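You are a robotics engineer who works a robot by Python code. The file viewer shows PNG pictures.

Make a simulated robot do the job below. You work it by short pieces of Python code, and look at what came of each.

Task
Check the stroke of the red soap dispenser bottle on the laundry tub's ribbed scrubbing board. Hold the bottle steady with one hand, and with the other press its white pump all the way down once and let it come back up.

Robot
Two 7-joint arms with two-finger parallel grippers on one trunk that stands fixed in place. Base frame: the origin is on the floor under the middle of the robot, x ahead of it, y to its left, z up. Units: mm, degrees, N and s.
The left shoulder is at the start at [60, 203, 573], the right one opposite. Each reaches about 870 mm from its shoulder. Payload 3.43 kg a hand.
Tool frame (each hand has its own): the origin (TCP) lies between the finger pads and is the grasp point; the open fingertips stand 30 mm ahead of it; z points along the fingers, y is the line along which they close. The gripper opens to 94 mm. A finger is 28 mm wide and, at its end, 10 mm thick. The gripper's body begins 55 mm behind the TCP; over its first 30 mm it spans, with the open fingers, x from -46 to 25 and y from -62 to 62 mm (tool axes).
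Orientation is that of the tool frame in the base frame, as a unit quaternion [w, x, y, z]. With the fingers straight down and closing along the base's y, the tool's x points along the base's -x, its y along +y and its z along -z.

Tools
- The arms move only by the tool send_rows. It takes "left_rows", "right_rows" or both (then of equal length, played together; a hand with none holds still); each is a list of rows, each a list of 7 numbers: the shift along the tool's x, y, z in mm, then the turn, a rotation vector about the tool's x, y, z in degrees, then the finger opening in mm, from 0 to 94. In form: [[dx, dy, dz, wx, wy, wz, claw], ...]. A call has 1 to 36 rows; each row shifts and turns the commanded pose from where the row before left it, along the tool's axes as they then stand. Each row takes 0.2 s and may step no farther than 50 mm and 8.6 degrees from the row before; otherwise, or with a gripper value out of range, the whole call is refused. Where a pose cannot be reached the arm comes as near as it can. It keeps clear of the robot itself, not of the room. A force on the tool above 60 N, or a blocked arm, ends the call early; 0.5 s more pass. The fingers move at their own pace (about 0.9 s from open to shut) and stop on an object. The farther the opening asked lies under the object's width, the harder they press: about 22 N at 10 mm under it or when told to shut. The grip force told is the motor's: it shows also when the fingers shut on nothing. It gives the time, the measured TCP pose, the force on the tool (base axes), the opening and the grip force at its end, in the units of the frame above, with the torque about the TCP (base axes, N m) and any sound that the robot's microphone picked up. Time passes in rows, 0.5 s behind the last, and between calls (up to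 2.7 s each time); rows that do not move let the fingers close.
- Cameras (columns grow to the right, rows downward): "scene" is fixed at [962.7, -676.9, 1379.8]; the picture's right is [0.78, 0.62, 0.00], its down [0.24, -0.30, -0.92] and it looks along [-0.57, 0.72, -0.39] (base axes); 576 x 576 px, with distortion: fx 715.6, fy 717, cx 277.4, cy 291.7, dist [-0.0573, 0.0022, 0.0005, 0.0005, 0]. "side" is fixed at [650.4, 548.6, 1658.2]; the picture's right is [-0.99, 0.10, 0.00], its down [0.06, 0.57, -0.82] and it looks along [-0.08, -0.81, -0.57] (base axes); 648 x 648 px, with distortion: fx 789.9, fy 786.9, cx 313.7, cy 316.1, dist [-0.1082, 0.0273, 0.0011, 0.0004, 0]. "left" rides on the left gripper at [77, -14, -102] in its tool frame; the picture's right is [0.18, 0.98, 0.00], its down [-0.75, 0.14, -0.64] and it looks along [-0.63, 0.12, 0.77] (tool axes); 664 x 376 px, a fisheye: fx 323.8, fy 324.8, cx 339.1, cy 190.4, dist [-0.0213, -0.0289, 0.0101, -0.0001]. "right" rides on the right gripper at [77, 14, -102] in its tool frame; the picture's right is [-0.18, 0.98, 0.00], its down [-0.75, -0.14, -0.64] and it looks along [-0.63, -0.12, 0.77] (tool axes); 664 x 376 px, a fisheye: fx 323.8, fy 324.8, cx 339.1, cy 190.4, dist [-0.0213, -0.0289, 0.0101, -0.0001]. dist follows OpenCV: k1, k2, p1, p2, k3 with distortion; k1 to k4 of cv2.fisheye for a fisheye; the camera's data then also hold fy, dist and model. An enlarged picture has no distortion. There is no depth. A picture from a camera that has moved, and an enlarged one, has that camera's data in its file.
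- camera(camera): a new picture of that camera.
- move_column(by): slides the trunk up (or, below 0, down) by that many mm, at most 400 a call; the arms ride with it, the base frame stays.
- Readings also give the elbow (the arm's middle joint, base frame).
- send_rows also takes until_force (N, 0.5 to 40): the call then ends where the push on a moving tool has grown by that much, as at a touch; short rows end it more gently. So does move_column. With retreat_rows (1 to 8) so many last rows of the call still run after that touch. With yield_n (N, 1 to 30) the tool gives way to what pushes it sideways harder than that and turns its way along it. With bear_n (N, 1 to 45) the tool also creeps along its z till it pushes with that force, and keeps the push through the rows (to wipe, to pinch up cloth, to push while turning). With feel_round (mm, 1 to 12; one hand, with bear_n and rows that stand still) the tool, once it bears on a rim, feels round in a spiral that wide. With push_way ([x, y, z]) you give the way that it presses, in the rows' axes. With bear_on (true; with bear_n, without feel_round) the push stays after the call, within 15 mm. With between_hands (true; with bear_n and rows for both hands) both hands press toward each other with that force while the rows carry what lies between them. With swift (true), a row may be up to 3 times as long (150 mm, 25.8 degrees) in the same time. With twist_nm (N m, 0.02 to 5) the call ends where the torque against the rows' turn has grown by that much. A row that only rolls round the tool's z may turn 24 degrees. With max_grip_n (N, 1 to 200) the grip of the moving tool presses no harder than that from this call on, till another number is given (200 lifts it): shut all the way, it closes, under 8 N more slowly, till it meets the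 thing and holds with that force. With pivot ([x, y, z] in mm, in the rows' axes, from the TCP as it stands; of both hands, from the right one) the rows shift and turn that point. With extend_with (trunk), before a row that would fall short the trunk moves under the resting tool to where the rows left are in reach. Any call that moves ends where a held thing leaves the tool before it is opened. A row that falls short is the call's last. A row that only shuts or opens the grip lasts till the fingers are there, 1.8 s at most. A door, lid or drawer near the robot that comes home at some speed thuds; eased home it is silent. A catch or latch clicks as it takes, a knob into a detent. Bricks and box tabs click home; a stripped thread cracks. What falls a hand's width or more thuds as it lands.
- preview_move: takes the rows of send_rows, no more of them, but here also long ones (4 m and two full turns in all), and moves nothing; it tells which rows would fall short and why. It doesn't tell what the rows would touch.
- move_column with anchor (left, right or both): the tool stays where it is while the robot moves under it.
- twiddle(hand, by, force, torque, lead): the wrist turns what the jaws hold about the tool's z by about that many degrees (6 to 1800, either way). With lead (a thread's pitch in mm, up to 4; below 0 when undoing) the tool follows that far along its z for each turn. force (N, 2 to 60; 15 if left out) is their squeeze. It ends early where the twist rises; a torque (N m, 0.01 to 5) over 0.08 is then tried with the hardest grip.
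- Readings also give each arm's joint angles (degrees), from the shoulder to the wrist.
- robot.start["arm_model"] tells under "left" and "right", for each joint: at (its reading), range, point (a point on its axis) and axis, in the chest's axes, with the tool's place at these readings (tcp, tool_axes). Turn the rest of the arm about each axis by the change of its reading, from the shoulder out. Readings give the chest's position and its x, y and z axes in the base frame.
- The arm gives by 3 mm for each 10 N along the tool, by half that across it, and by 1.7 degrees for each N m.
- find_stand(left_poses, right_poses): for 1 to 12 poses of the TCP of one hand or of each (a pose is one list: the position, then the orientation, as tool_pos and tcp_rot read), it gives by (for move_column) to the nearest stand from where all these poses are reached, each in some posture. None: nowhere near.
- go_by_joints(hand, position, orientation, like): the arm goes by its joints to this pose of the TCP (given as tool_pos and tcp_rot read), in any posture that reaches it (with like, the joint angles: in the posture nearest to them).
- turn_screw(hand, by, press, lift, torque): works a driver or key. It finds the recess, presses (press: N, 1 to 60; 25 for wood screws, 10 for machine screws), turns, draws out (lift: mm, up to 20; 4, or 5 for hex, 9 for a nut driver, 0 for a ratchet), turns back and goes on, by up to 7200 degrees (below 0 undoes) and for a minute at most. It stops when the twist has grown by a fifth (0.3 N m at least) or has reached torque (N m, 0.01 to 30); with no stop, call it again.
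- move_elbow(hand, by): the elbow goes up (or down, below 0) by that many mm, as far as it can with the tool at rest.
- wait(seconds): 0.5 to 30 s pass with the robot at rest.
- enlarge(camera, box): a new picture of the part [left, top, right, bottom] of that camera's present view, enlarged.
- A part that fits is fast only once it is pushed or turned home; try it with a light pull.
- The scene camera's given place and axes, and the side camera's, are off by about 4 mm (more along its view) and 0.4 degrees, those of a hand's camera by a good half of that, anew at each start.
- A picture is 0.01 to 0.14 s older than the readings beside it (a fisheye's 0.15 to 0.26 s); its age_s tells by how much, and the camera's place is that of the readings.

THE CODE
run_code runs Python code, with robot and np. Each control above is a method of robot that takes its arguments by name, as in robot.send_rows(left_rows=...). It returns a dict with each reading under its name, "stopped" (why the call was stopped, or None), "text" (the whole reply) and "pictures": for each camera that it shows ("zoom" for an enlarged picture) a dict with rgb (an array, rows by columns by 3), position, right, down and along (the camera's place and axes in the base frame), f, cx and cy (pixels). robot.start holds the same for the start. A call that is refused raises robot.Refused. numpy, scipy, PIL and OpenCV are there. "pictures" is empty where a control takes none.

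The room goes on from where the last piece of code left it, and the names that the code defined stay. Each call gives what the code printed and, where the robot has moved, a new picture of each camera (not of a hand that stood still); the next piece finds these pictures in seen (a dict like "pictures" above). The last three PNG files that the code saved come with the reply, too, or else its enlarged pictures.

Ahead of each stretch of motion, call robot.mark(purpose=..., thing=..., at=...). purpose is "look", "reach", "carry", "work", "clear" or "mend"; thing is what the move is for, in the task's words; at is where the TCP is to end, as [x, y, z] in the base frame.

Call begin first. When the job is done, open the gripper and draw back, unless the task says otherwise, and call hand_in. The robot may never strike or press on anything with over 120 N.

Request:
begin()

```text
The code runs in /workdir/runs/start0.
t: 0.0
left_tool_pos: [424.9, 202.4, 856.2]
left_tcp_rot: [0.0, -0.001, 1.0, 0.0]
left_wrist_force: [-0.5, -0.6, 0.2]
left_torque: [0.0, 0.0, -0.03]
left_finger_gap: 94.0
left_grasp_force: 0.0
left_joint angles: [-28.2, 12.6, -4.5, 59.2, -19.2, 115.2, 16.5]
left_elbow: [158.8, 267.4, 896.9]
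right_tool_pos: [424.8, -202.4, 856.7]
right_tcp_rot: [0.001, 0.0, 1.0, 0.0]
right_wrist_force: [-0.1, -0.4, 0.3]
right_torque: [-0.01, -0.01, 0.0]
right_finger_gap: 94.1
right_grasp_force: 0.1
right_joint angles: [-45.2, 13.8, -28.6, 59.0, -13.9, 114.1, 11.9]
right_elbow: [151.3, -250.4, 899.8]
trunk travel left (down, up): [-128.0, 122.0]
chest position: [1.8, -0.4, 571.4]
chest axes: [[1.0, 0.0, -0.002], [0.0, 1.0, 0.0], [0.002, 0.0, 1.0]]
at 0 s; pictures: scene, right, left, side
```

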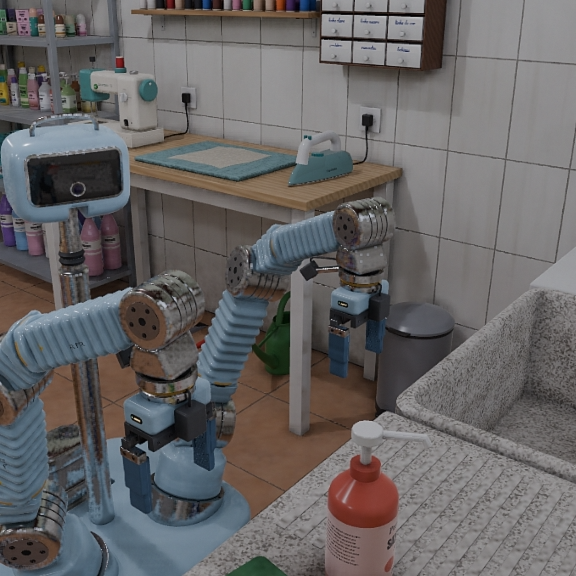

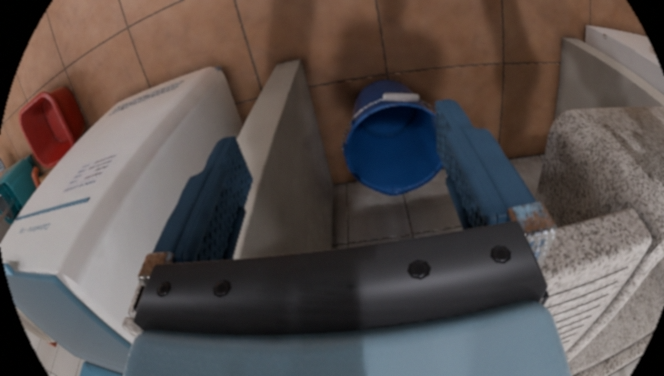

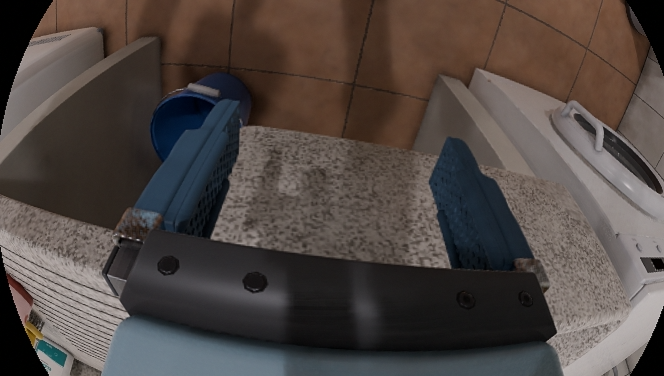

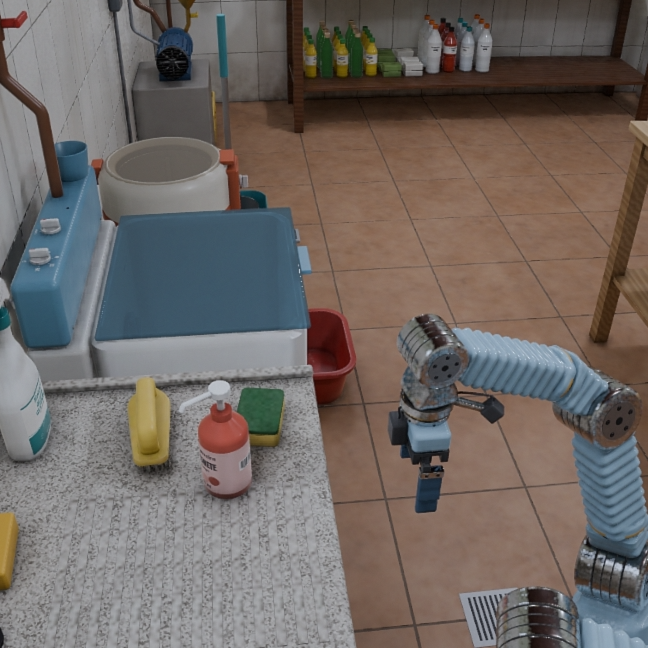

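```python
import json
print(robot.start.keys())
print(json.dumps(robot.start['arm_model'],default=lambda o:np.array(o).tolist()))
for k,v in robot.start['pictures'].items():
    print(k,{a:b for a,b in v.items() if a!='rgb'})
z1=robot.enlarge(camera='scene',box=[290,400,466,576])
z2=robot.enlarge(camera='side',box=[155,370,295,510])
for z in (z1,z2):
    print(z['text'])
    print({a:b for a,b in z['pictures']['zoom'].items() if a!='rgb'}, z['pictures']['zoom']['rgb'].shape)
```

```text
dict_keys(['stopped', 'text', 't', 'left_tool_pos', 'left_tcp_rot', 'left_wrist_force', 'left_torque', 'left_finger_gap', 'left_grasp_force', 'left_joint angles', 'left_elbow', 'right_tool_pos', 'right_tcp_rot', 'right_wrist_force', 'right_torque', 'right_finger_gap', 'right_grasp_force', 'right_joint angles', 'right_elbow', 'trunk travel left (down, up)', 'chest position', 'chest axes', 'pictures', 'arm_model'])
{"left": {"at": [-28.16, 12.58, -4.52, 59.23, -19.25, 115.18, 16.49], "range": [[-129.0, 129.0], [-84.0, 118.0], [-147.0, 147.0], [2.0, 147.0], [-164.0, 164.0], [-115.0, 115.0], [-172.0, 172.0]], "point": [[59.2, 147.3, -150.9], [58.9, 202.8, 1.2], [78.4, 227.3, 99.3], [156.8, 268.4, 325.6], [233.9, 258.1, 400.2], [420.5, 202.8, 492.4], [420.7, 202.8, 422.4]], "axis": [[-0.0019, 0.3429, 0.9394], [0.4725, 0.8282, -0.3014], [-0.1901, -0.2381, -0.9525], [0.4032, 0.8656, -0.2969], [-0.8664, 0.2567, -0.4283], [0.2836, 0.9589, 0.001], [-0.0034, -0.0001, 1.0]], "slides": [false, false, false, false, false, false, false], "tcp": [421.2, 202.8, 287.4], "tool_axes": [[-1.0, -0.0002, -0.0034], [-0.0002, 1.0, 0.0001], [0.0034, 0.0001, -1.0]]}, "right": {"at": [-45.2, 13.8, -28.56, 58.98, -13.87, 114.12, 11.87], "range": [[-129.0, 129.0], [-84.0, 118.0], [-147.0, 147.0], [2.0, 147.0], [-164.0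, 164.0], [-115.0, 115.0], [-172.0, 172.0]], "point": [[59.2, -147.3, -150.9], [58.9, -202.8, 1.2], [76.0, -220.8, 101.1], [150.2, -250.7, 330.5], [228.1, -243.2, 404.6], [420.2, -202.7, 493.4], [420.4, -202.8, 423.4]], "axis": [[0.0019, 0.3429, -0.9394], [-0.7101, 0.6619, 0.2402], [0.1661, -0.1741, 0.9706], [-0.2966, 0.9299, 0.2175], [0.8916, 0.188, 0.4121], [-0.2059, 0.9786, -0.001], [0.0039, -0.0002, -1.0]], "slides": [false, false, false, false, false, false, false], "tcp": [421.0, -202.8, 288.4], "tool_axes": [[-1.0, -0.0002, -0.0039], [-0.0002, 1.0, -0.0002], [0.0039, -0.0002, -1.0]]}}
scene {'position': array([ 962.7, -676.9, 1379.8]), 'right': array([0.7843, 0.6204, 0.    ]), 'down': array([ 0.2405, -0.3041, -0.9218]), 'along': array([-0.5718,  0.723 , -0.3877]), 'f': 715.6, 'cx': 277.4, 'cy': 291.7, 'fy': 717.0, 'dist': array([-0.0573,  0.0022,  0.0005,  0.0005,  0.    ]), 'model': 'radial', 'age_s': 0.026}
right {'position': array([ 348. , -186.3,  959.3]), 'right': array([ 0.1843,  0.9828, -0.0016]), 'down': array([ 0.7537, -0.1402,  0.6421]), 'along': array([ 0.6309, -0.1195, -0.7666]), 'f': 323.8, 'cx': 339.1, 'cy': 190.4, 'fy': 324.8, 'dist': array([-0.0213, -0.0289,  0.0101, -0.0001]), 'model': 'fisheye', 'age_s': 0.223}
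left {'position': array([348.1, 189.7, 957.4]), 'right': array([-1.841e-01,  9.829e-01,  9.000e-04]), 'down': array([0.7546, 0.1407, 0.641 ]), 'along': array([ 0.6299,  0.1186, -0.7676]), 'f': 323.8, 'cx': 339.1, 'cy': 190.4, 'fy': 324.8, 'dist': array([-0.0213, -0.0289,  0.0101, -0.0001]), 'model': 'fisheye', 'age_s': 0.199}
side {'position': array([ 650.4,  548.6, 1658.2]), 'right': array([-0.9947,  0.1029,  0.    ]), 'down': array([ 0.0592,  0.572 , -0.8181]), 'along': array([-0.0842, -0.8138, -0.575 ]), 'f': 789.9, 'cx': 313.7, 'cy': 316.1, 'fy': 786.9, 'dist': array([-0.1082,  0.0273,  0.0011,  0.0004,  0.    ]), 'model': 'radial', 'age_s': 0.04}
3.22 times; it has an f, cx and cy of its own
{'position': array([ 962.7, -676.9, 1379.8]), 'right': array([0.7843, 0.6204, 0.    ]), 'down': array([ 0.2405, -0.3041, -0.9218]), 'along': array([-0.5718,  0.723 , -0.3877]), 'f': 2301.3, 'cx': -39.4, 'cy': -348.0, 'age_s': 0.026} (576, 576, 3)
4.55 times; it has an f, cx and cy of its own
{'position': array([ 650.4,  548.6, 1658.2]), 'right': array([-0.9947,  0.1029,  0.    ]), 'down': array([ 0.0592,  0.572 , -0.8181]), 'along': array([-0.0842, -0.8138, -0.575 ]), 'f': 3593.9, 'cx': 731.4, 'cy': -246.5, 'age_s': 0.04} (648, 648, 3)
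at 0 s; pictures: 002_zoom.png, 003_zoom.png
```

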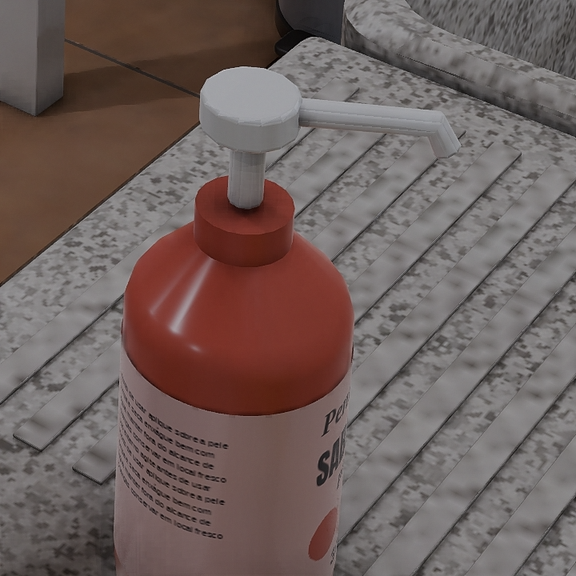

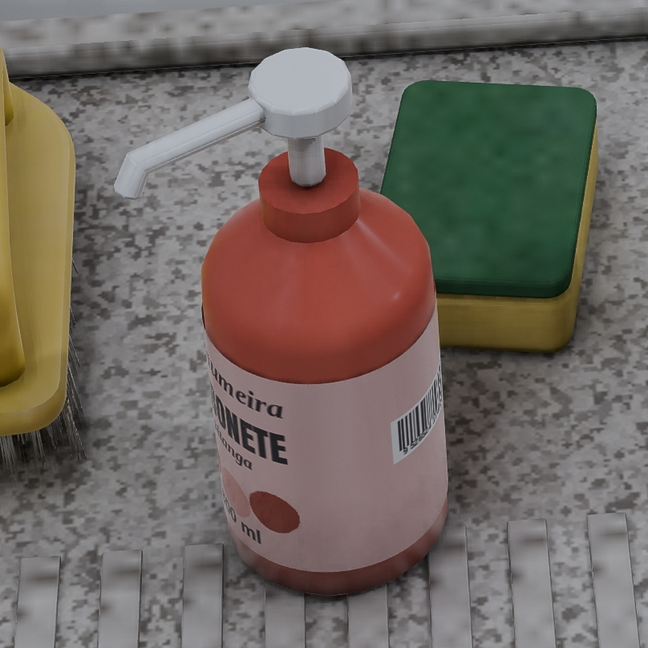

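```python
import cv2
from scipy.spatial.transform import Rotation as Rot
Z1=z1['pictures']['zoom'];Z2=z2['pictures']['zoom']
def ray(c,u,v):
    fx=c['f'];fy=c.get('fy',fx)
    K=np.array([[fx,0,c['cx']],[0,fy,c['cy']],[0,0,1.]])
    p=np.array([[[u,v]]],float)
    m=c.get('model')
    if m=='fisheye': n=cv2.fisheye.undistortPoints(p,K,np.array(c['dist'],float))[0,0]
    elif m=='radial': n=cv2.undistortPoints(p,K,np.array(c['dist'],float))[0,0]
    else: n=np.array([(u-c['cx'])/fx,(v-c['cy'])/fy])
    d=n[0]*np.array(c['right'])+n[1]*np.array(c['down'])+np.array(c['along'])
    return np.array(c['position'],float),d/np.linalg.norm(d)
def proj(c,P):
    P=np.atleast_2d(np.array(P,float))-c['position']
    X=np.c_[P@c['right'],P@c['down'],P@c['along']]
    fx=c['f'];fy=c.get('fy',fx)
    K=np.array([[fx,0,c['cx']],[0,fy,c['cy']],[0,0,1.]])
    m=c.get('model')
    if m=='fisheye': return cv2.fisheye.projectPoints(X[None],np.zeros(3),np.zeros(3),K,np.array(c['dist'],float))[0][0]
    if m=='radial': return cv2.projectPoints(X,np.zeros(3),np.zeros(3),K,np.array(c['dist'],float))[0][:,0]
    return np.c_[fx*X[:,0]/X[:,2]+c['cx'],fy*X[:,1]/X[:,2]+c['cy']]
def tri(*rs):
    A=np.zeros((3,3));b=np.zeros(3)
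    for o,d in rs:
        M=np.eye(3)-np.outer(d,d);A+=M;b+=M@o
    P=np.linalg.solve(A,b)
    return P,[round(float(np.linalg.norm(np.cross(P-o,d))),1) for o,d in rs]
def onz(c,u,v,z):
    o,d=ray(c,u,v);return o+d*(z-o[2])/d[2]
for n,a,b in [('top',(250,95),(299,80)),('stembase',(246,201),(308,178)),('nozzle',(449,152),(127,192)),('bend',(438,119),(135,160))]:
    P,e=tri(ray(Z1,*a),ray(Z2,*b));print(n,P.round(1),e, np.linalg.norm(P-Z1['position']),np.linalg.norm(P-Z2['position']))
from PIL import Image
z3=robot.enlarge(camera='side',box=[0,300,348,648])
z4=robot.enlarge(camera='scene',box=[200,280,576,576])
```

```text
top [ 691.6 -207.9 1022.9] [1.4, 1.4] 648.6614146425687 988.7381739023131
stembase [ 691.7 -207.5  987.7] [1.6, 1.6] 668.9478524435264 1011.3788842211169
nozzle [ 738.8 -181.4 1010.3] [1.9, 1.9] 657.389739416104 980.0347190300761
bend [ 735.6 -182.8 1020.3] [1.6, 1.6] 651.938676316537 974.2083299744213
at 0 s; pictures: 004_zoom.png, 005_zoom.png
```

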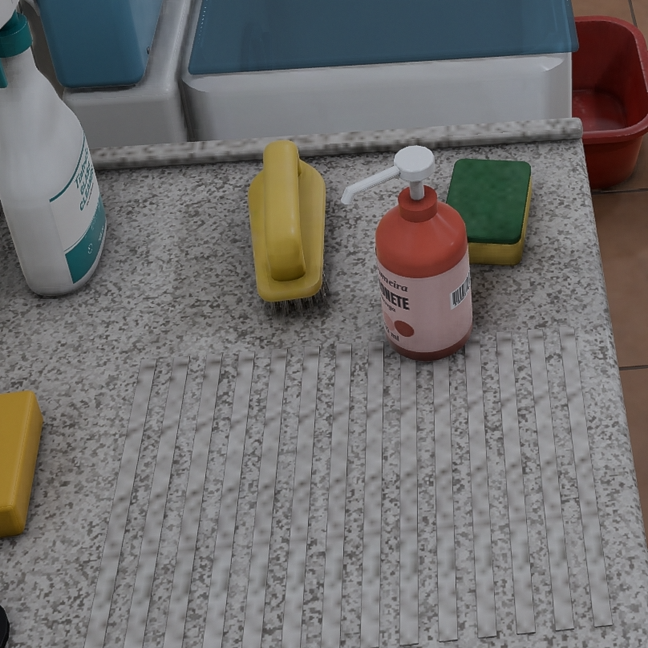

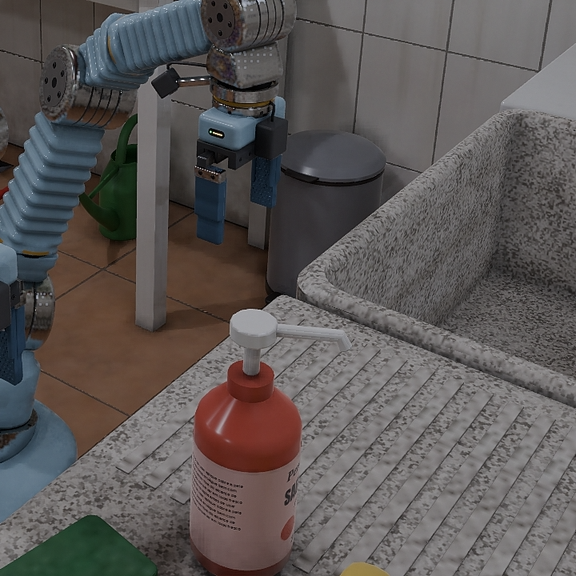

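```python
Z3=z3['pictures']['zoom'];Z4=z4['pictures']['zoom']
def circ(c,r,z,n=72):
    t=np.linspace(0,2*np.pi,n)
    return np.c_[c[0]+r*np.cos(t),c[1]+r*np.sin(t),np.full(n,z)]
def overlay(cam,curves,name,s=1):
    im=np.ascontiguousarray(cam['rgb']).copy()
    if s!=1: im=cv2.resize(im,None,fx=s,fy=s,interpolation=cv2.INTER_CUBIC)
    for cu in curves:
        p=(proj(cam,cu)+.5)*s-.5
        cv2.polylines(im,[np.round(p*8).astype(np.int32)],False,(0,255,0),1,cv2.LINE_AA,3)
    Image.fromarray(im).save(name)
# sponge corner, rib ends
print('sponge',tri(ray(Z4,93,516),ray(Z3,524,243)))
C=[691.7,-207.6]
cur=[circ(C,14.5,1022.9),circ(C,14.5,1013),circ(C,14.5,987.7),circ(C,14.5,976),circ(C,34,950),circ(C,34,926),circ(C,34,860),circ(C,34,850)]
overlay(Z1,cur,'a.png');overlay(Z2,cur,'b.png')
for z in (840,850,860):
    print(z,[onz(Z3,*p,z).round() for p in [(583,140),(640,520),(576,332),(610,626),(145,363)]],[onz(Z4,*p,z).round() for p in [(281,297),(0,527),(118,467)]])
```

```text
sponge (array([ 615.92439111, -267.76812847,  877.70922437]), [2.8, 2.8])
840 [array([ 549., -437.,  840.]), array([552., -35., 840.]), array([ 579., -207.,  840.]), array([581.,  40., 840.]), array([ 904., -209.,  840.])] [array([553.,  83., 840.]), array([ 550., -284.,  840.]), array([ 576., -188.,  840.])]
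850 [array([ 551., -425.,  850.]), array([553., -27., 850.]), array([ 579., -198.,  850.]), array([582.,  47., 850.]), array([ 901., -200.,  850.])] [array([561.,  69., 850.]), array([ 558., -291.,  850.]), array([ 584., -197.,  850.])]
860 [array([ 552., -413.,  860.]), array([555., -20., 860.]), array([ 580., -189.,  860.]), array([583.,  53., 860.]), array([ 898., -191.,  860.])] [array([568.,  55., 860.]), array([ 566., -298.,  860.]), array([ 591., -206.,  860.])]
at 0 s; pictures: a.png, b.png
```

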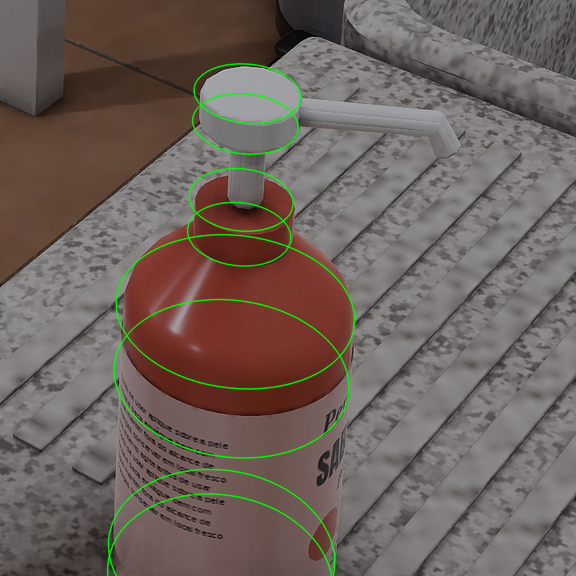

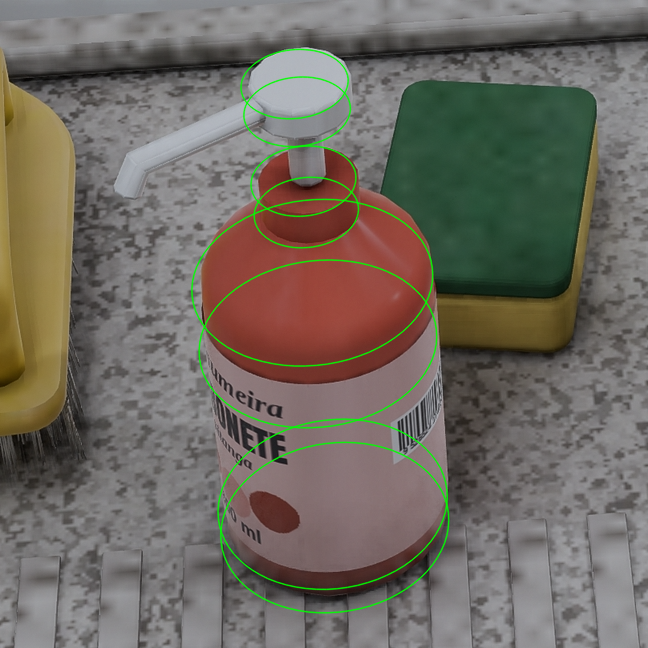

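```python
h1=robot.enlarge(camera='side',box=[340,305,560,525])['pictures']['zoom']
h2=robot.enlarge(camera='scene',box=[50,265,310,525])['pictures']['zoom']
h3=robot.enlarge(camera='scene',box=[255,190,455,390])['pictures']['zoom']
```

```text
at 0 s; pictures: 006_zoom.png, 007_zoom.png, 008_zoom.png
```

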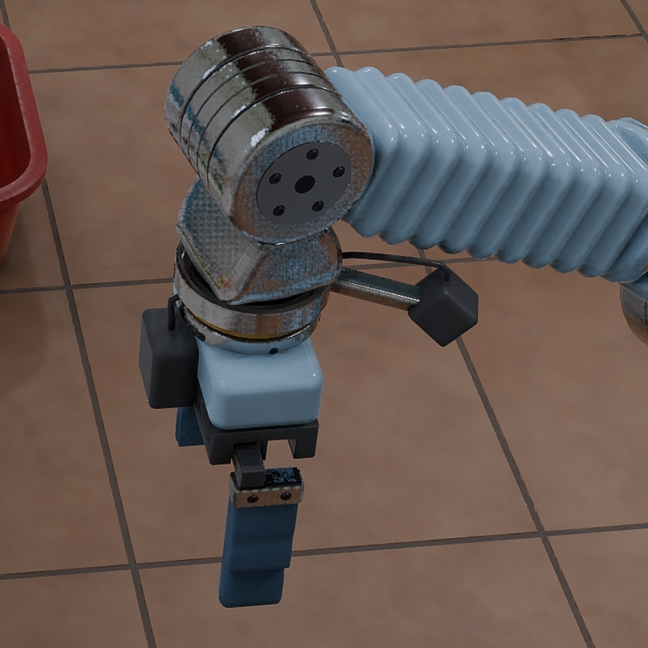

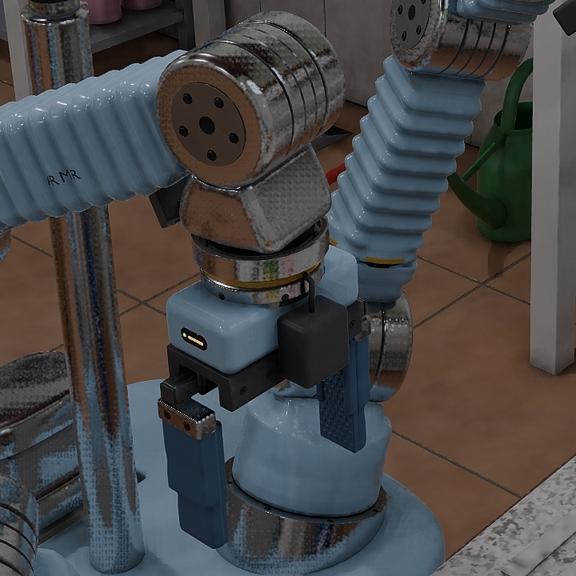

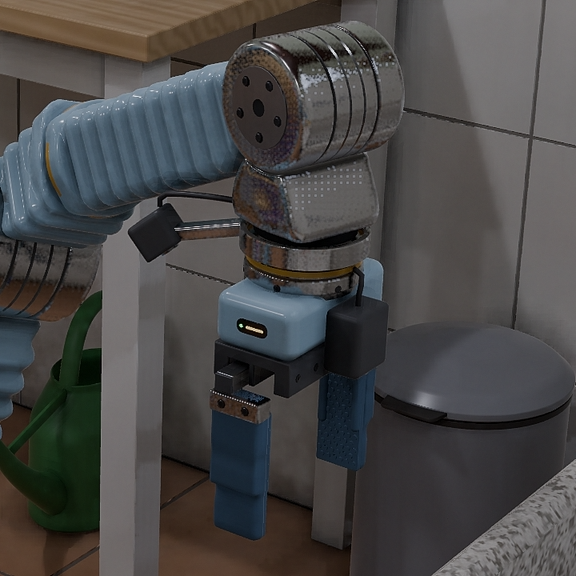

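```python
from scipy.spatial.transform import Slerp
from scipy.spatial import cKDTree
def ori(a,p):
    a,p=np.radians([a,p])
    z=np.array([np.cos(p)*np.cos(a),np.cos(p)*np.sin(a),-np.sin(p)]);y=np.array([-np.sin(a),np.cos(a),0])
    return Rot.from_matrix(np.c_[np.cross(y,z),y,z])
def q(R):
    x,y,z,w=R.as_quat();return [float(w),float(x),float(y),float(z)]
def pose(r,h):
    w,x,y,z=r[h+'_tcp_rot'];return np.array(r[h+'_tool_pos'],float),Rot.from_quat([x,y,z,w])
def box(x0,x1,y0,y1,z0,z1,s=4):
    g=[np.linspace(a,b,max(2,int((b-a)/s)+1)) for a,b in((x0,x1),(y0,y1),(z0,z1))]
    G=np.stack(np.meshgrid(*g),-1).reshape(-1,3)
    m=(G[:,0]==x0)|(G[:,0]==x1)|(G[:,1]==y0)|(G[:,1]==y1)|(G[:,2]==z0)|(G[:,2]==z1)
    return G[m]
def handpts(h,gap):
    s=-1 if h=='left' else 1;g=gap/2
    return np.vstack([box(-14,14,g,g+10,0,30),box(-14,14,-g-10,-g,0,30),box(-15,15,g,g+15,-55,0),box(-15,15,-g-15,-g,-55,0),
      box(-25,25,-62,62,-105,-55),box(-48,-25,-28,28,-115,-55),box(-42,42,-42,42,-160,-105),box(-50,50,-55,55,-250,-160),
      box(65,104,s*15-18,s*15+18,-131,-93),box(30,70,s*10-8,s*10+8,-135,-108)])
def W(h,gap,P,R): return R.apply(handpts(h,gap))+P
def dmin(A,B): return cKDTree(A).query(B)[0].min()
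B=np.array([691.7,-207.6]);TOP=1022.9
RL=ori(-40,20);RR=ori(15,25)
TIP=np.array([14,0,30.])
def Lgrasp(B): return np.array([B[0],B[1],928])-6*RL.apply([0,0,1])
def Rpress(B,z): return np.array([B[0]+2*np.cos(np.radians(15)),B[1]+2*np.sin(np.radians(15)),z])-RR.apply(TIP)
PL=Lgrasp(B);print(PL,Rpress(B,TOP))
print('left lowest',W('left',67,PL,RL)[:,2].min())
for dz in (20,0,-25): print(dz,dmin(W('left',67,PL,RL),W('right',0,Rpress(B,TOP+dz),RR)))
PLpre=PL-95*RL.apply([0,0,1])
PRpre=Rpress(B,TOP+25)-45*np.array([np.cos(np.radians(15)),np.sin(np.radians(15)),0])
print(PLpre,PRpre,dmin(W('left',94,PLpre,RL),W('right',0,PRpre,RR)))
r=robot.find_stand(left_poses=[list(map(float,p))+q(RL) for p in (PLpre,PL)],right_poses=[list(map(float,p))+q(RR) for p in (PRpre,Rpress(B,TOP+15),Rpress(B,TOP-28))])
print(r['text'])
```

```text
[ 687.38092214 -203.97586336  930.05212086] [ 673.08411922 -212.58811022 1048.26685687]
left lowest 864.1319616275067
20 49.133151349836425
0 34.41525851802692
-25 9.551745722185725
[ 618.99552265 -146.59369987  962.54403448] [ 629.61745704 -224.23496725 1073.26685687] 60.983596117053345
by: None
at 0 s; pictures: scene, side
```

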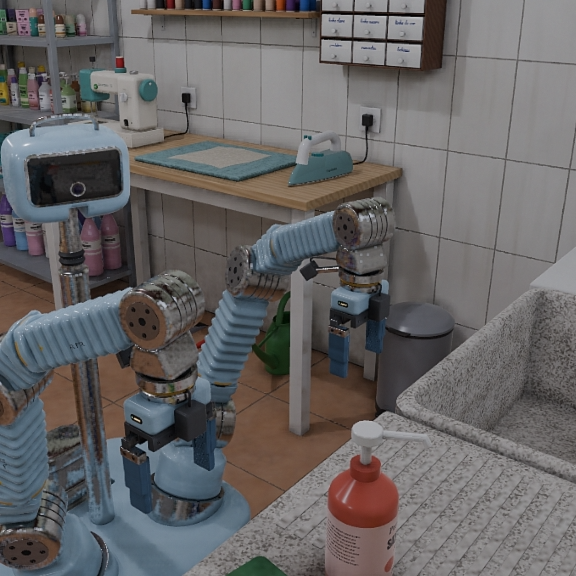

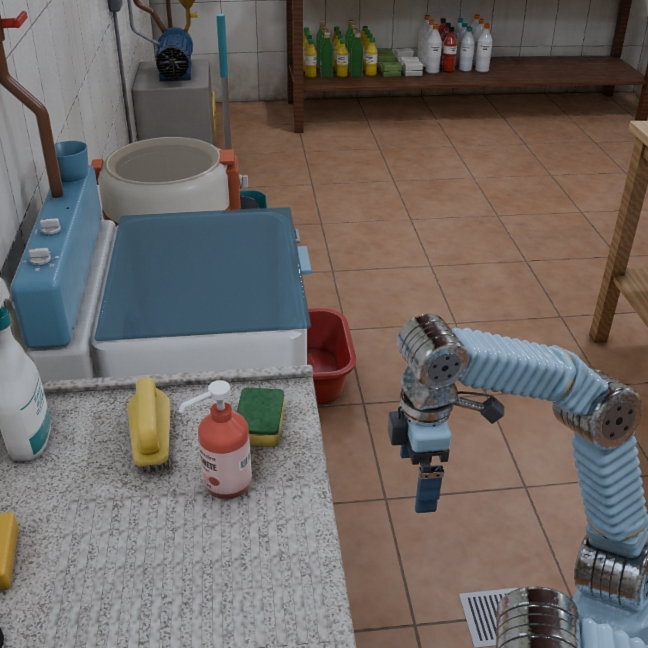

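```python
def fs(**k):
    kk={h+'_poses':[list(map(float,p))+q(R) for p,R in v] for h,v in k.items()}
    r=robot.find_stand(**kk);return r.get('by')
print('Lpre',fs(left=[(PLpre,RL)]),'L',fs(left=[(PL,RL)]))
print('Rpre',fs(right=[(PRpre,RR)]),'R',fs(right=[(Rpress(B,TOP+15),RR)]),fs(right=[(Rpress(B,TOP-28),RR)]))
for a in (-25,-33,-40,-50):
    for p in (5,12,20):
        R=ori(a,p);P=np.array([B[0],B[1],935])-8*R.apply([0,0,1])
        print(a,p,fs(left=[(P,R)]))
```

```text
Lpre 100.0 L None
Rpre 100.0 R None 100.0
-25 5 100.0
-25 12 100.0
-25 20 None
-33 5 100.0
-33 12 100.0
-33 20 None
-40 5 100.0
-40 12 100.0
-40 20 None
-50 5 100.0
-50 12 None
-50 20 None
at 0 s; pictures: scene, side
```

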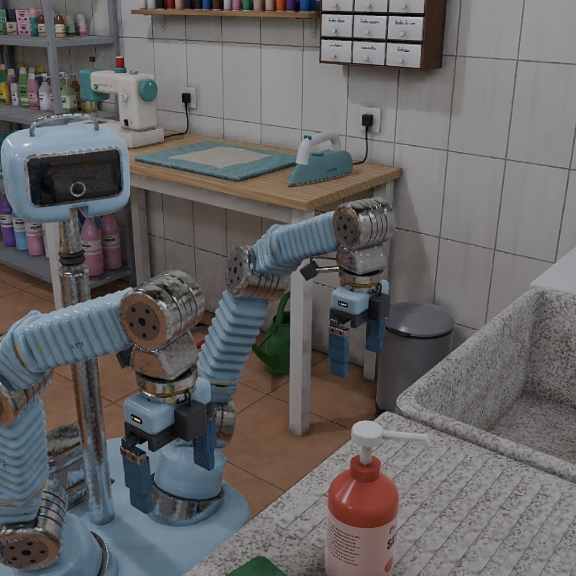

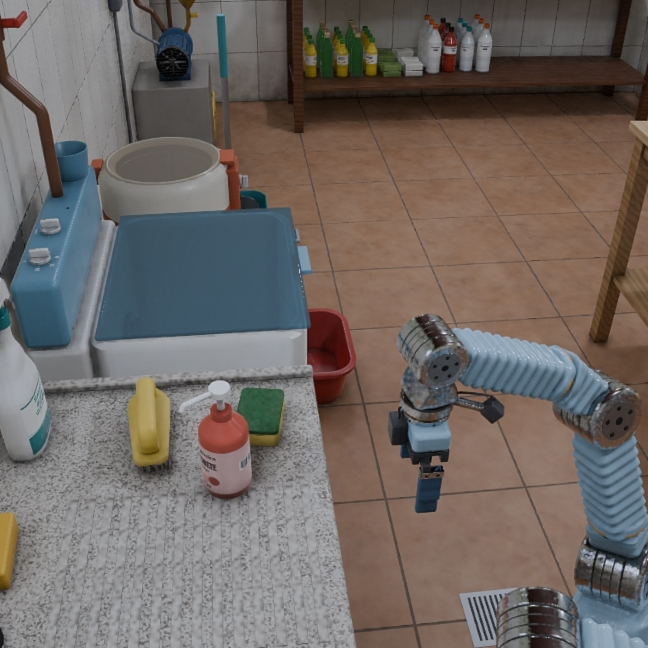

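```python
from scipy.optimize import least_squares
AM=robot.start['arm_model']
def fk(h,qq,chest=np.array([1.8,-0.4,571.4])):
    m=AM[h];R=np.eye(3);t=np.zeros(3);pts=[]
    for i in range(7):
        p=np.array(m['point'][i]);a=np.array(m['axis'][i]);a=a/np.linalg.norm(a)
        pts.append(R@p+t+chest)
        Ri=Rot.from_rotvec(a*np.radians(qq[i]-m['at'][i])).as_matrix()
        t=R@(p-Ri@p)+t;R=R@Ri
    return R@np.array(m['tcp'])+t+chest,Rot.from_matrix(R@np.array(m['tool_axes']).T),np.array(pts)
for j4 in (2,10,20,30,40,50,59):
    qq=list(AM['left']['at']);qq[3]=j4
    P,R,pts=fk('left',qq);print(j4,np.linalg.norm(pts[5]-pts[1]).round(1))
print(fk('left',AM['left']['at'])[0],fk('right',AM['right']['at'])[0])
def ik(h,P,R,by,q0=None):
    q0=np.array(AM[h]['at'] if q0 is None else q0,float);rg=np.array(AM[h]['range'])
    q0=np.clip(q0,rg[:,0]+.1,rg[:,1]-.1);ch=np.array([1.8,-0.4,571.4+by])
    def f(x):
        p,r,_=fk(h,x,ch);return np.r_[p-P,(r*R.inv()).as_rotvec()*300,(x-q0)*0.01]
    s=least_squares(f,q0,bounds=(rg[:,0],rg[:,1]));return s.x.round(0),np.abs(s.fun[:6]).max().round(1),fk(h,s.x,ch)[2][3].round()
for by in (100,120):
    print(by,ik('left',PL,RL,by),ik('right',Rpress(B,TOP+15),RR,by))
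```

```text
2 661.1
10 663.8
20 662.6
30 656.4
40 645.2
50 629.1
59 610.5
[423.  202.4 858.8] [ 422.8 -203.2  859.8]
100 (array([-35.,  52.,  10.,  40., -23.,  32.,  -0.]), np.float64(0.0), array([297., 103., 903.])) (array([-22.,  26., -18.,  39.,   3.,  55., -17.]), np.float64(0.0), array([ 231., -249.,  969.]))
120 (array([-34.,  51.,  10.,  46., -25.,  27.,   2.]), np.float64(0.0), array([296., 113., 928.])) (array([-24.,  22., -19.,  48.,   3.,  49., -17.]), np.float64(0.0), array([ 214., -256.,  997.]))
at 0 s; pictures: none, as the robot has not moved
```

```python
def edges(c,ax,hs):
    out=[]
    import itertools
    for i in range(3):
        o=[j for j in range(3) if j!=i]
        for s1,s2 in itertools.product((-1,1),(-1,1)):
            m=c+s1*hs[o[0]]*ax[o[0]]+s2*hs[o[1]]*ax[o[1]]
            out.append(np.array([m-hs[i]*ax[i],m+hs[i]*ax[i]]))
    return out
def handcurves(h,P,R,gap):
    s=-1 if h=='left' else 1
    ax=np.array([[-.18*s,.98,0],[-.75,-.14*s,-.64],[-.63,-.12*s,.77]])
    c=np.array([77,14*s,-102])-ax[2]*12
    E=edges(c,ax,[12,12,12]);I=np.eye(3)
    for k in(-1,1): E+=edges(np.array([0,k*(gap/2+5),15]),I,[14,5,15])
    E+=edges(np.array([0,0,-80]),I,[25,62,25])+edges(np.array([-35,0,-85]),I,[11,25,25])
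    return [R.apply(e)+P for e in E]
st=robot.start
overlay(h1,handcurves('right',*pose(st,'right'),94),'a.png',1.5)
overlay(h3,handcurves('left',*pose(st,'left'),94),'b.png',1.5)
overlay(h2,handcurves('right',*pose(st,'right'),94),'c.png',1.5)
```

```text
at 0 s; pictures: a.png, b.png, c.png
```

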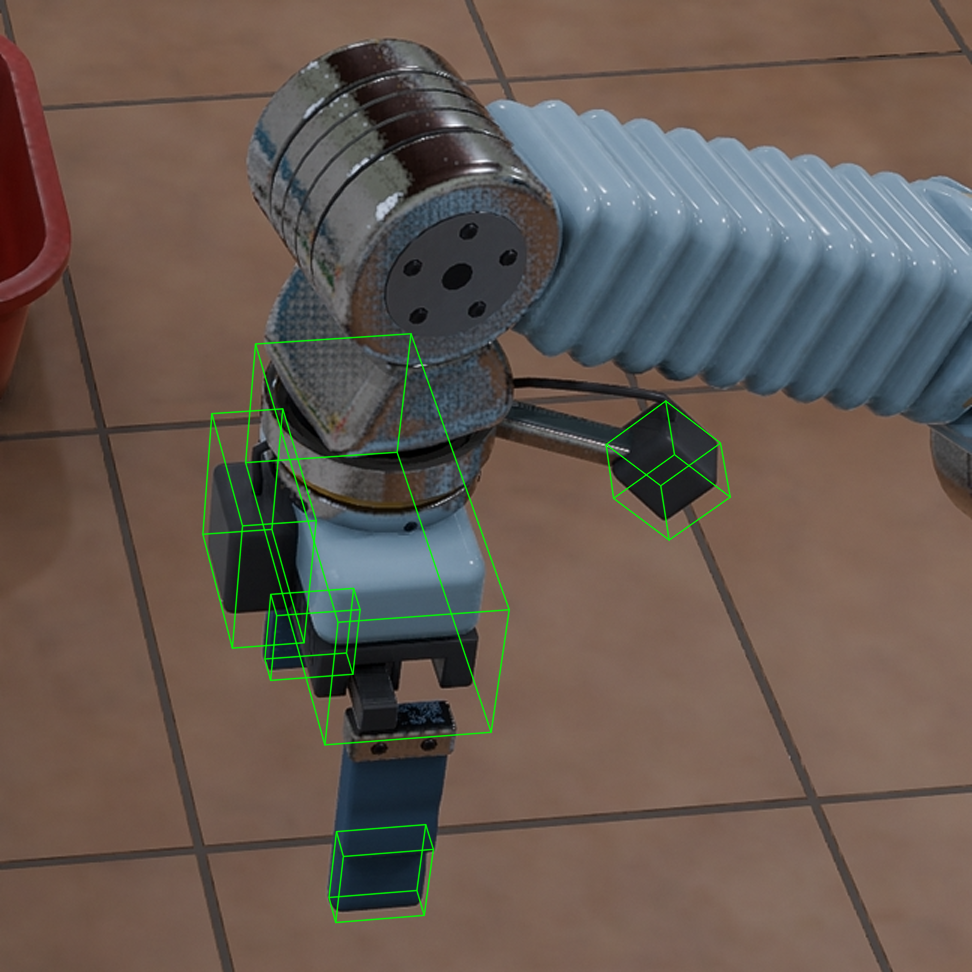

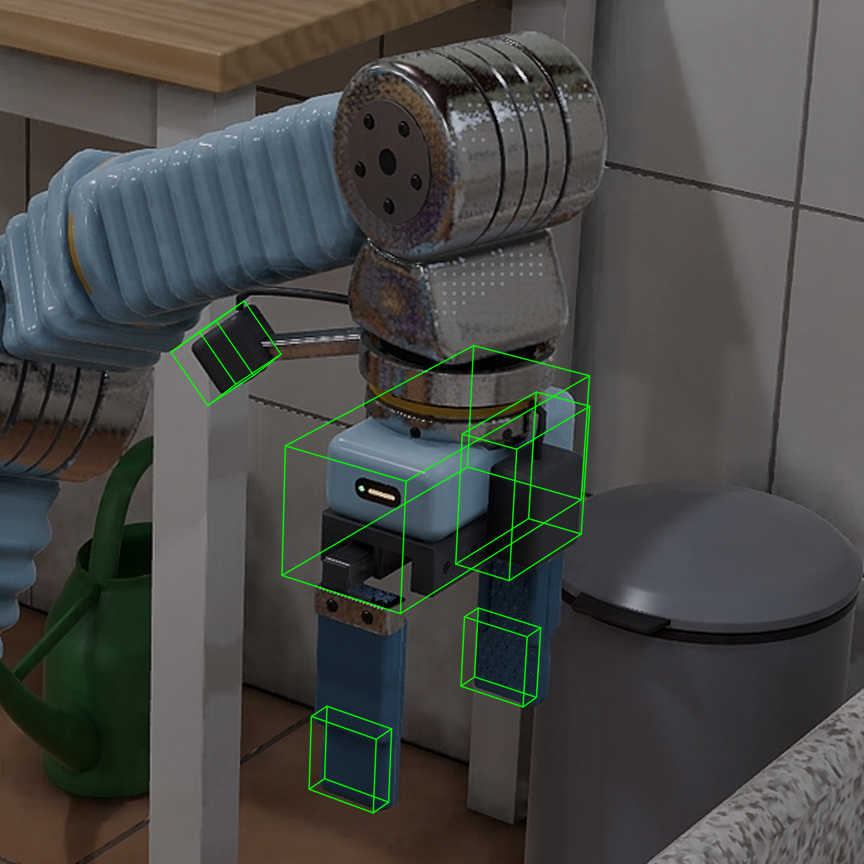

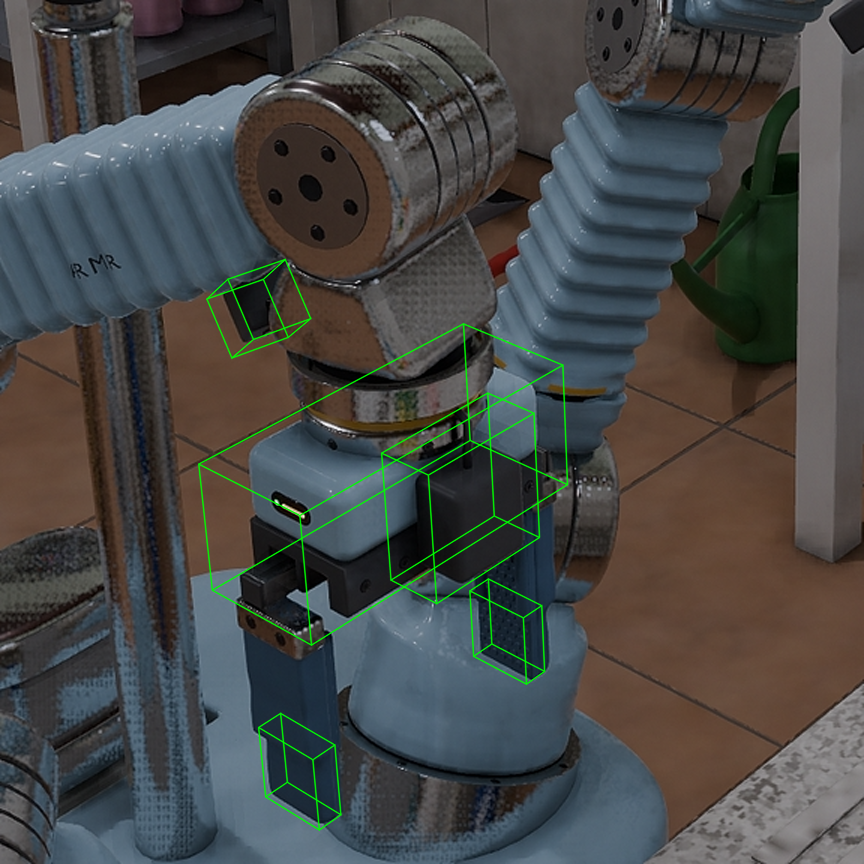

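```python
def handpts(h,gap):
    s=-1 if h=='left' else 1;g=gap/2
    ax=np.array([[-.18*s,.98,0],[-.75,-.14*s,-.64],[-.63,-.12*s,.77]])
    cam=box(-13,13,-13,13,-25,1)@ax+np.array([77,14*s,-102])
    return np.vstack([box(-14,14,g,g+10,0,30),box(-14,14,-g-10,-g,0,30),box(-15,15,g,g+15,-55,0),box(-15,15,-g-15,-g,-55,0),
      box(-25,25,-58,58,-102,-55),box(-46,-25,-22,22,-110,-58),box(-38,38,-38,38,-160,-102),box(-42,42,-48,48,-245,-160),
      cam,box(30,75,s*10-8,s*10+8,-128,-108)])
AL,PLp,AR,PRp=-40,17,20,22
RL=ori(AL,PLp);RR=ori(AR,PRp)
uR=np.array([np.cos(np.radians(AR)),np.sin(np.radians(AR)),0])
def Lgrasp(B): return np.array([B[0],B[1],930])-7*RL.apply([0,0,1])
def Rpress(B,z): return np.array([B[0],B[1],z])+2*uR-RR.apply(TIP)
PL=Lgrasp(B);PLpre=PL-95*RL.apply([0,0,1]);PRpre=Rpress(B,TOP+22)-50*uR
print('left lowest',W('left',67,PL,RL)[:,2].min())
for dz in (20,0,-25): print(dz,dmin(W('left',67,PL,RL),W('right',0,Rpress(B,TOP+dz),RR)))
print(ik('left',PL,RL,120),ik('right',Rpress(B,TOP+15),RR,120))
def path(P0,R0,P1,R1,n,via=None):
    u=np.arange(1,n+1)/n;s=u*u*(3-2*u)*0.7+0.3*u
    sl=Slerp([0,1],Rot.concatenate([R0,R1]))
    M=(P0+P1)/2 if via is None else np.array(via,float)
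    return [((1-t)**2*P0+2*t*(1-t)*M+t*t*P1,sl(min(t,1))) for t in s]
def rows(P0,R0,poses,gaps):
    out=[]
    if np.isscalar(gaps): gaps=[gaps]*len(poses)
    for (P,R),g in zip(poses,gaps):
        out.append([*map(float,R0.inv().apply(P-P0)),*map(float,np.degrees((R0.inv()*R).as_rotvec())),float(g)]);P0,R0=P,R
    return out
robot.mark(purpose='reach',thing='red soap dispenser bottle',at=[float(v) for v in PLpre])
r=robot.move_column(by=120);print(r['text'])
l0=pose(r,'left');r0=pose(r,'right')
n=16
pl=path(*l0,PLpre,RL,n,via=[470,-10,990]);pr=path(*r0,PRpre,RR,n,via=[500,-255,1050])
gr=[max(0,94-94*(i+1)/8) for i in range(n)]
print('between hands',[round(dmin(W('left',94,*a),W('right',g,*b))) for a,b,g in zip(pl,pr,gr)])
print('left lowest',[round(W('left',94,*a)[:,2].min()) for a in pl])
LR=rows(*l0,pl,94);RRw=rows(*r0,pr,gr)
print(np.linalg.norm(np.array(LR)[:,:3],axis=1).max(),np.linalg.norm(np.array(LR)[:,3:6],axis=1).max())
print(robot.preview_move(left_rows=LR+rows(PLpre,RL,path(PLpre,RL,PL,RL,4),94),right_rows=RRw+rows(PRpre,RR,path(PRpre,RR,Rpress(B,TOP+12),RR,3)+[(Rpress(B,TOP-28),RR)],0))['text'])
```

```text
left lowest 864.8051479322331
20 59.9924691819093
0 41.77672995833937
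-25 21.33922708178925
(array([-33.,  49.,  10.,  51., -27.,  21.,   4.]), np.float64(0.0), array([293., 120., 935.])) (array([-20.,  21., -17.,  51.,  11.,  46., -27.]), np.float64(0.0), array([ 208., -268.,  998.]))
t: 1.9
left_tool_pos: [425.0, 203.6, 975.8]
left_tcp_rot: [-0.001, -0.001, 1.0, 0.0]
left_wrist_force: [-0.7, -0.1, 0.6]
left_torque: [-0.03, 0.02, 0.03]
left_finger_gap: 94.0
left_grasp_force: 0.0
left_joint angles: [-28.3, 12.6, -4.7, 59.3, -19.2, 115.2, 16.5]
left_elbow: [158.6, 267.5, 1017.5]
right_tool_pos: [424.2, -203.1, 976.4]
right_tcp_rot: [0.0, 0.0, 1.0, 0.0]
right_wrist_force: [0.0, -0.4, 0.0]
right_torque: [-0.01, 0.01, 0.02]
right_finger_gap: 94.1
right_grasp_force: 0.1
right_joint angles: [-45.5, 13.9, -29.1, 58.8, -13.7, 114.2, 11.7]
right_elbow: [152.6, -248.8, 1022.7]
trunk travel left (down, up): [-248.0, 2.0]
chest position: [1.9, -0.4, 690.6]
chest axes: [[1.0, 0.0, -0.0021], [0.0, 1.0, 0.0], [0.0021, 0.0, 1.0]]
between hands [279, 267, 252, 234, 215, 196, 176, 157, 138, 122, 107, 94, 86, 81, 78, 77]
left lowest [945, 945, 944, 943, 942, 942, 941, 940, 939, 939, 939, 936, 921, 908, 899, 893]
33.6021928022189 6.893156767705332
every row is in reach
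at 2 s; pictures: scene, right, left, side
```

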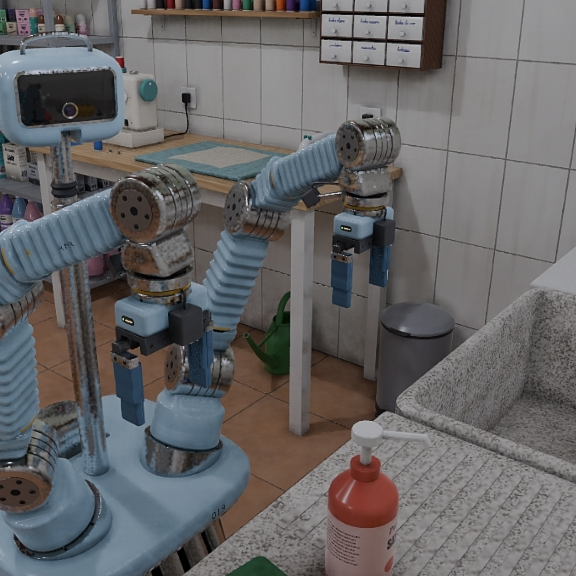

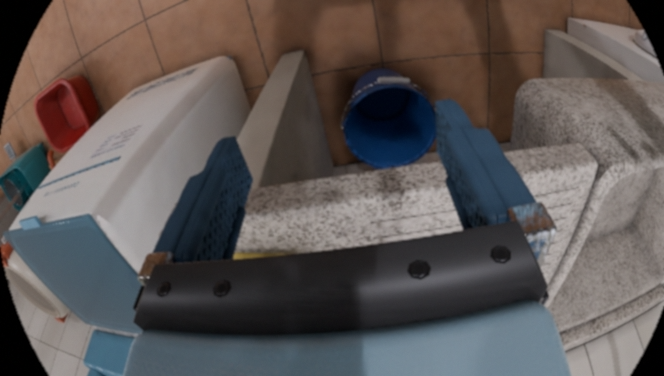

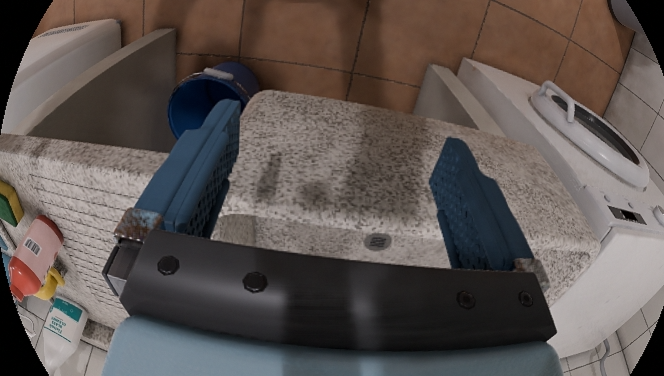

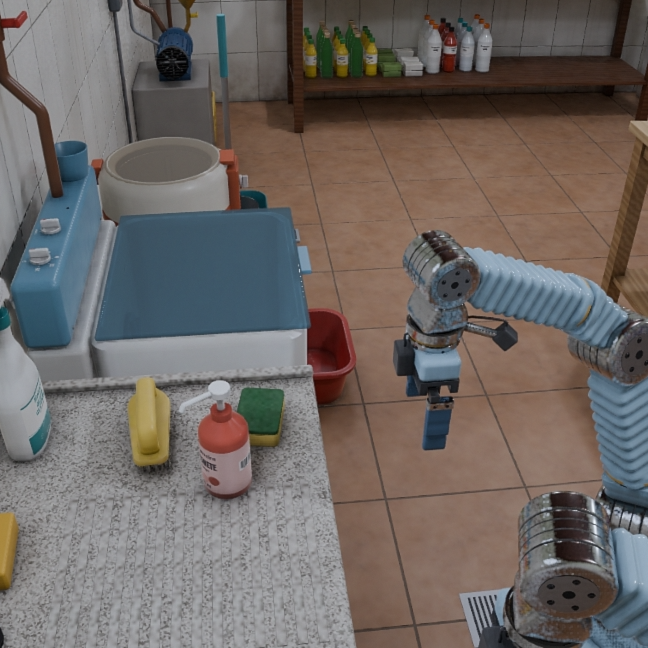

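```python
robot.mark(purpose='reach',thing='red soap dispenser bottle (left hand) and its white pump (right hand)',at=[float(v) for v in PLpre])
r=robot.send_rows(left_rows=LR,right_rows=RRw);print(r['text'])
print(PLpre,q(RL),PRpre,q(RR))
```

```text
t: 6.2
left_tool_pos: [616.6, -147.8, 960.3]
left_tcp_rot: [0.559, 0.274, 0.756, -0.202]
left_wrist_force: [-0.8, -0.2, 0.2]
left_torque: [-0.01, -0.02, -0.03]
left_finger_gap: 94.0
left_grasp_force: 0.0
left_joint angles: [-34.3, 29.9, 6.9, 75.2, -30.7, 16.1, 12.7]
left_elbow: [226.5, 187.7, 994.4]
right_tool_pos: [625.9, -230.6, 1070.5]
right_tcp_rot: [0.551, -0.142, 0.817, 0.096]
right_wrist_force: [0.8, -0.3, -0.2]
right_torque: [-0.01, -0.04, 0.01]
right_finger_gap: 0.0
right_grasp_force: 17.4
right_joint angles: [-27.6, 11.3, -22.6, 61.6, 9.6, 45.2, -26.8]
right_elbow: [156.4, -284.1, 1013.4]
left joints allow a turn about the tool's z of: [210.0, -230.0]
right joints allow a turn about the tool's z of: [210.0, -150.0]
trunk travel left (down, up): [-248.0, 2.0]
chest position: [2.5, -0.9, 691.3]
chest axes: [[1.0, 0.0, -0.0024], [0.0, 1.0, 0.0008], [0.0024, -0.0008, 1.0]]
[ 616.97766169 -144.90051348  959.82191388] [0.5589505833855454, 0.2749352386816228, 0.7553783600901256, -0.20344137477806742] [ 625.38493014 -231.73671151 1069.11877177] [0.5506975067673988, -0.14396086369159852, 0.8164426289906259, 0.09710282865197487]
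at 6 s; pictures: scene, right, left, side
```

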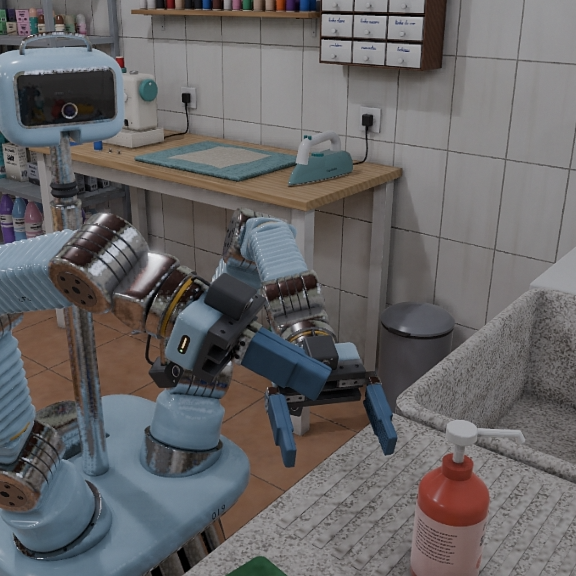

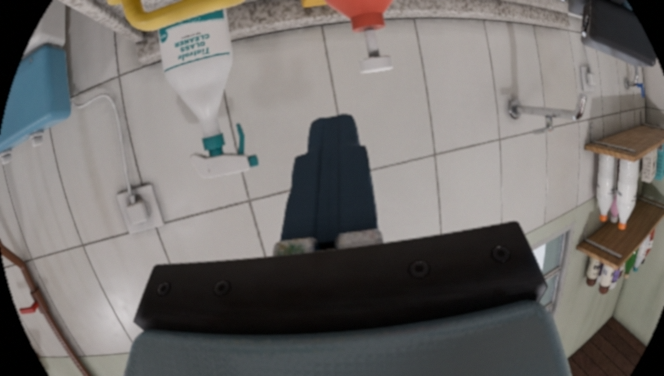

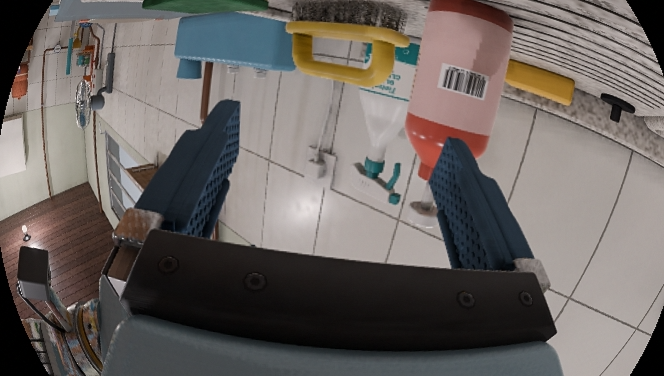

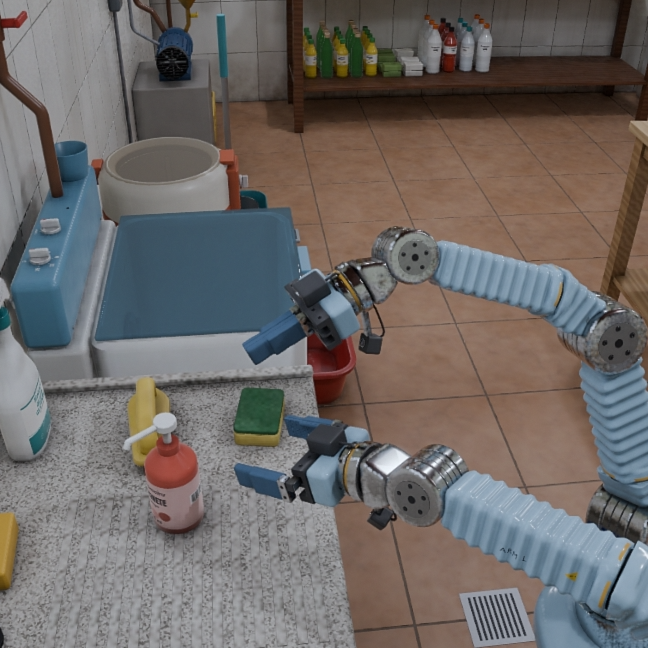

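```python
S=dict(seen)
Z1=robot.enlarge(camera='scene',box=[380,400,556,576])['pictures']['zoom']
Z2=robot.enlarge(camera='side',box=[105,403,245,543])['pictures']['zoom']
ZR=robot.enlarge(camera='right',box=[310,0,430,100])['pictures']['zoom']
bot0=np.vstack([circ(B,34,z) for z in range(850,960,5)]+[circ(B,15,z) for z in range(960,1025,5)])
print('planned path distance to old bottle place',min(dmin(bot0,W('left',94,*a)) for a in pl),min(dmin(bot0,W('right',g,*a)) for a,g in zip(pr,gr)))
```

```text
planned path distance to old bottle place 46.99621984804279 41.353641494434406
at 6 s; pictures: 034_zoom.png, 035_zoom.png, 036_zoom.png
```

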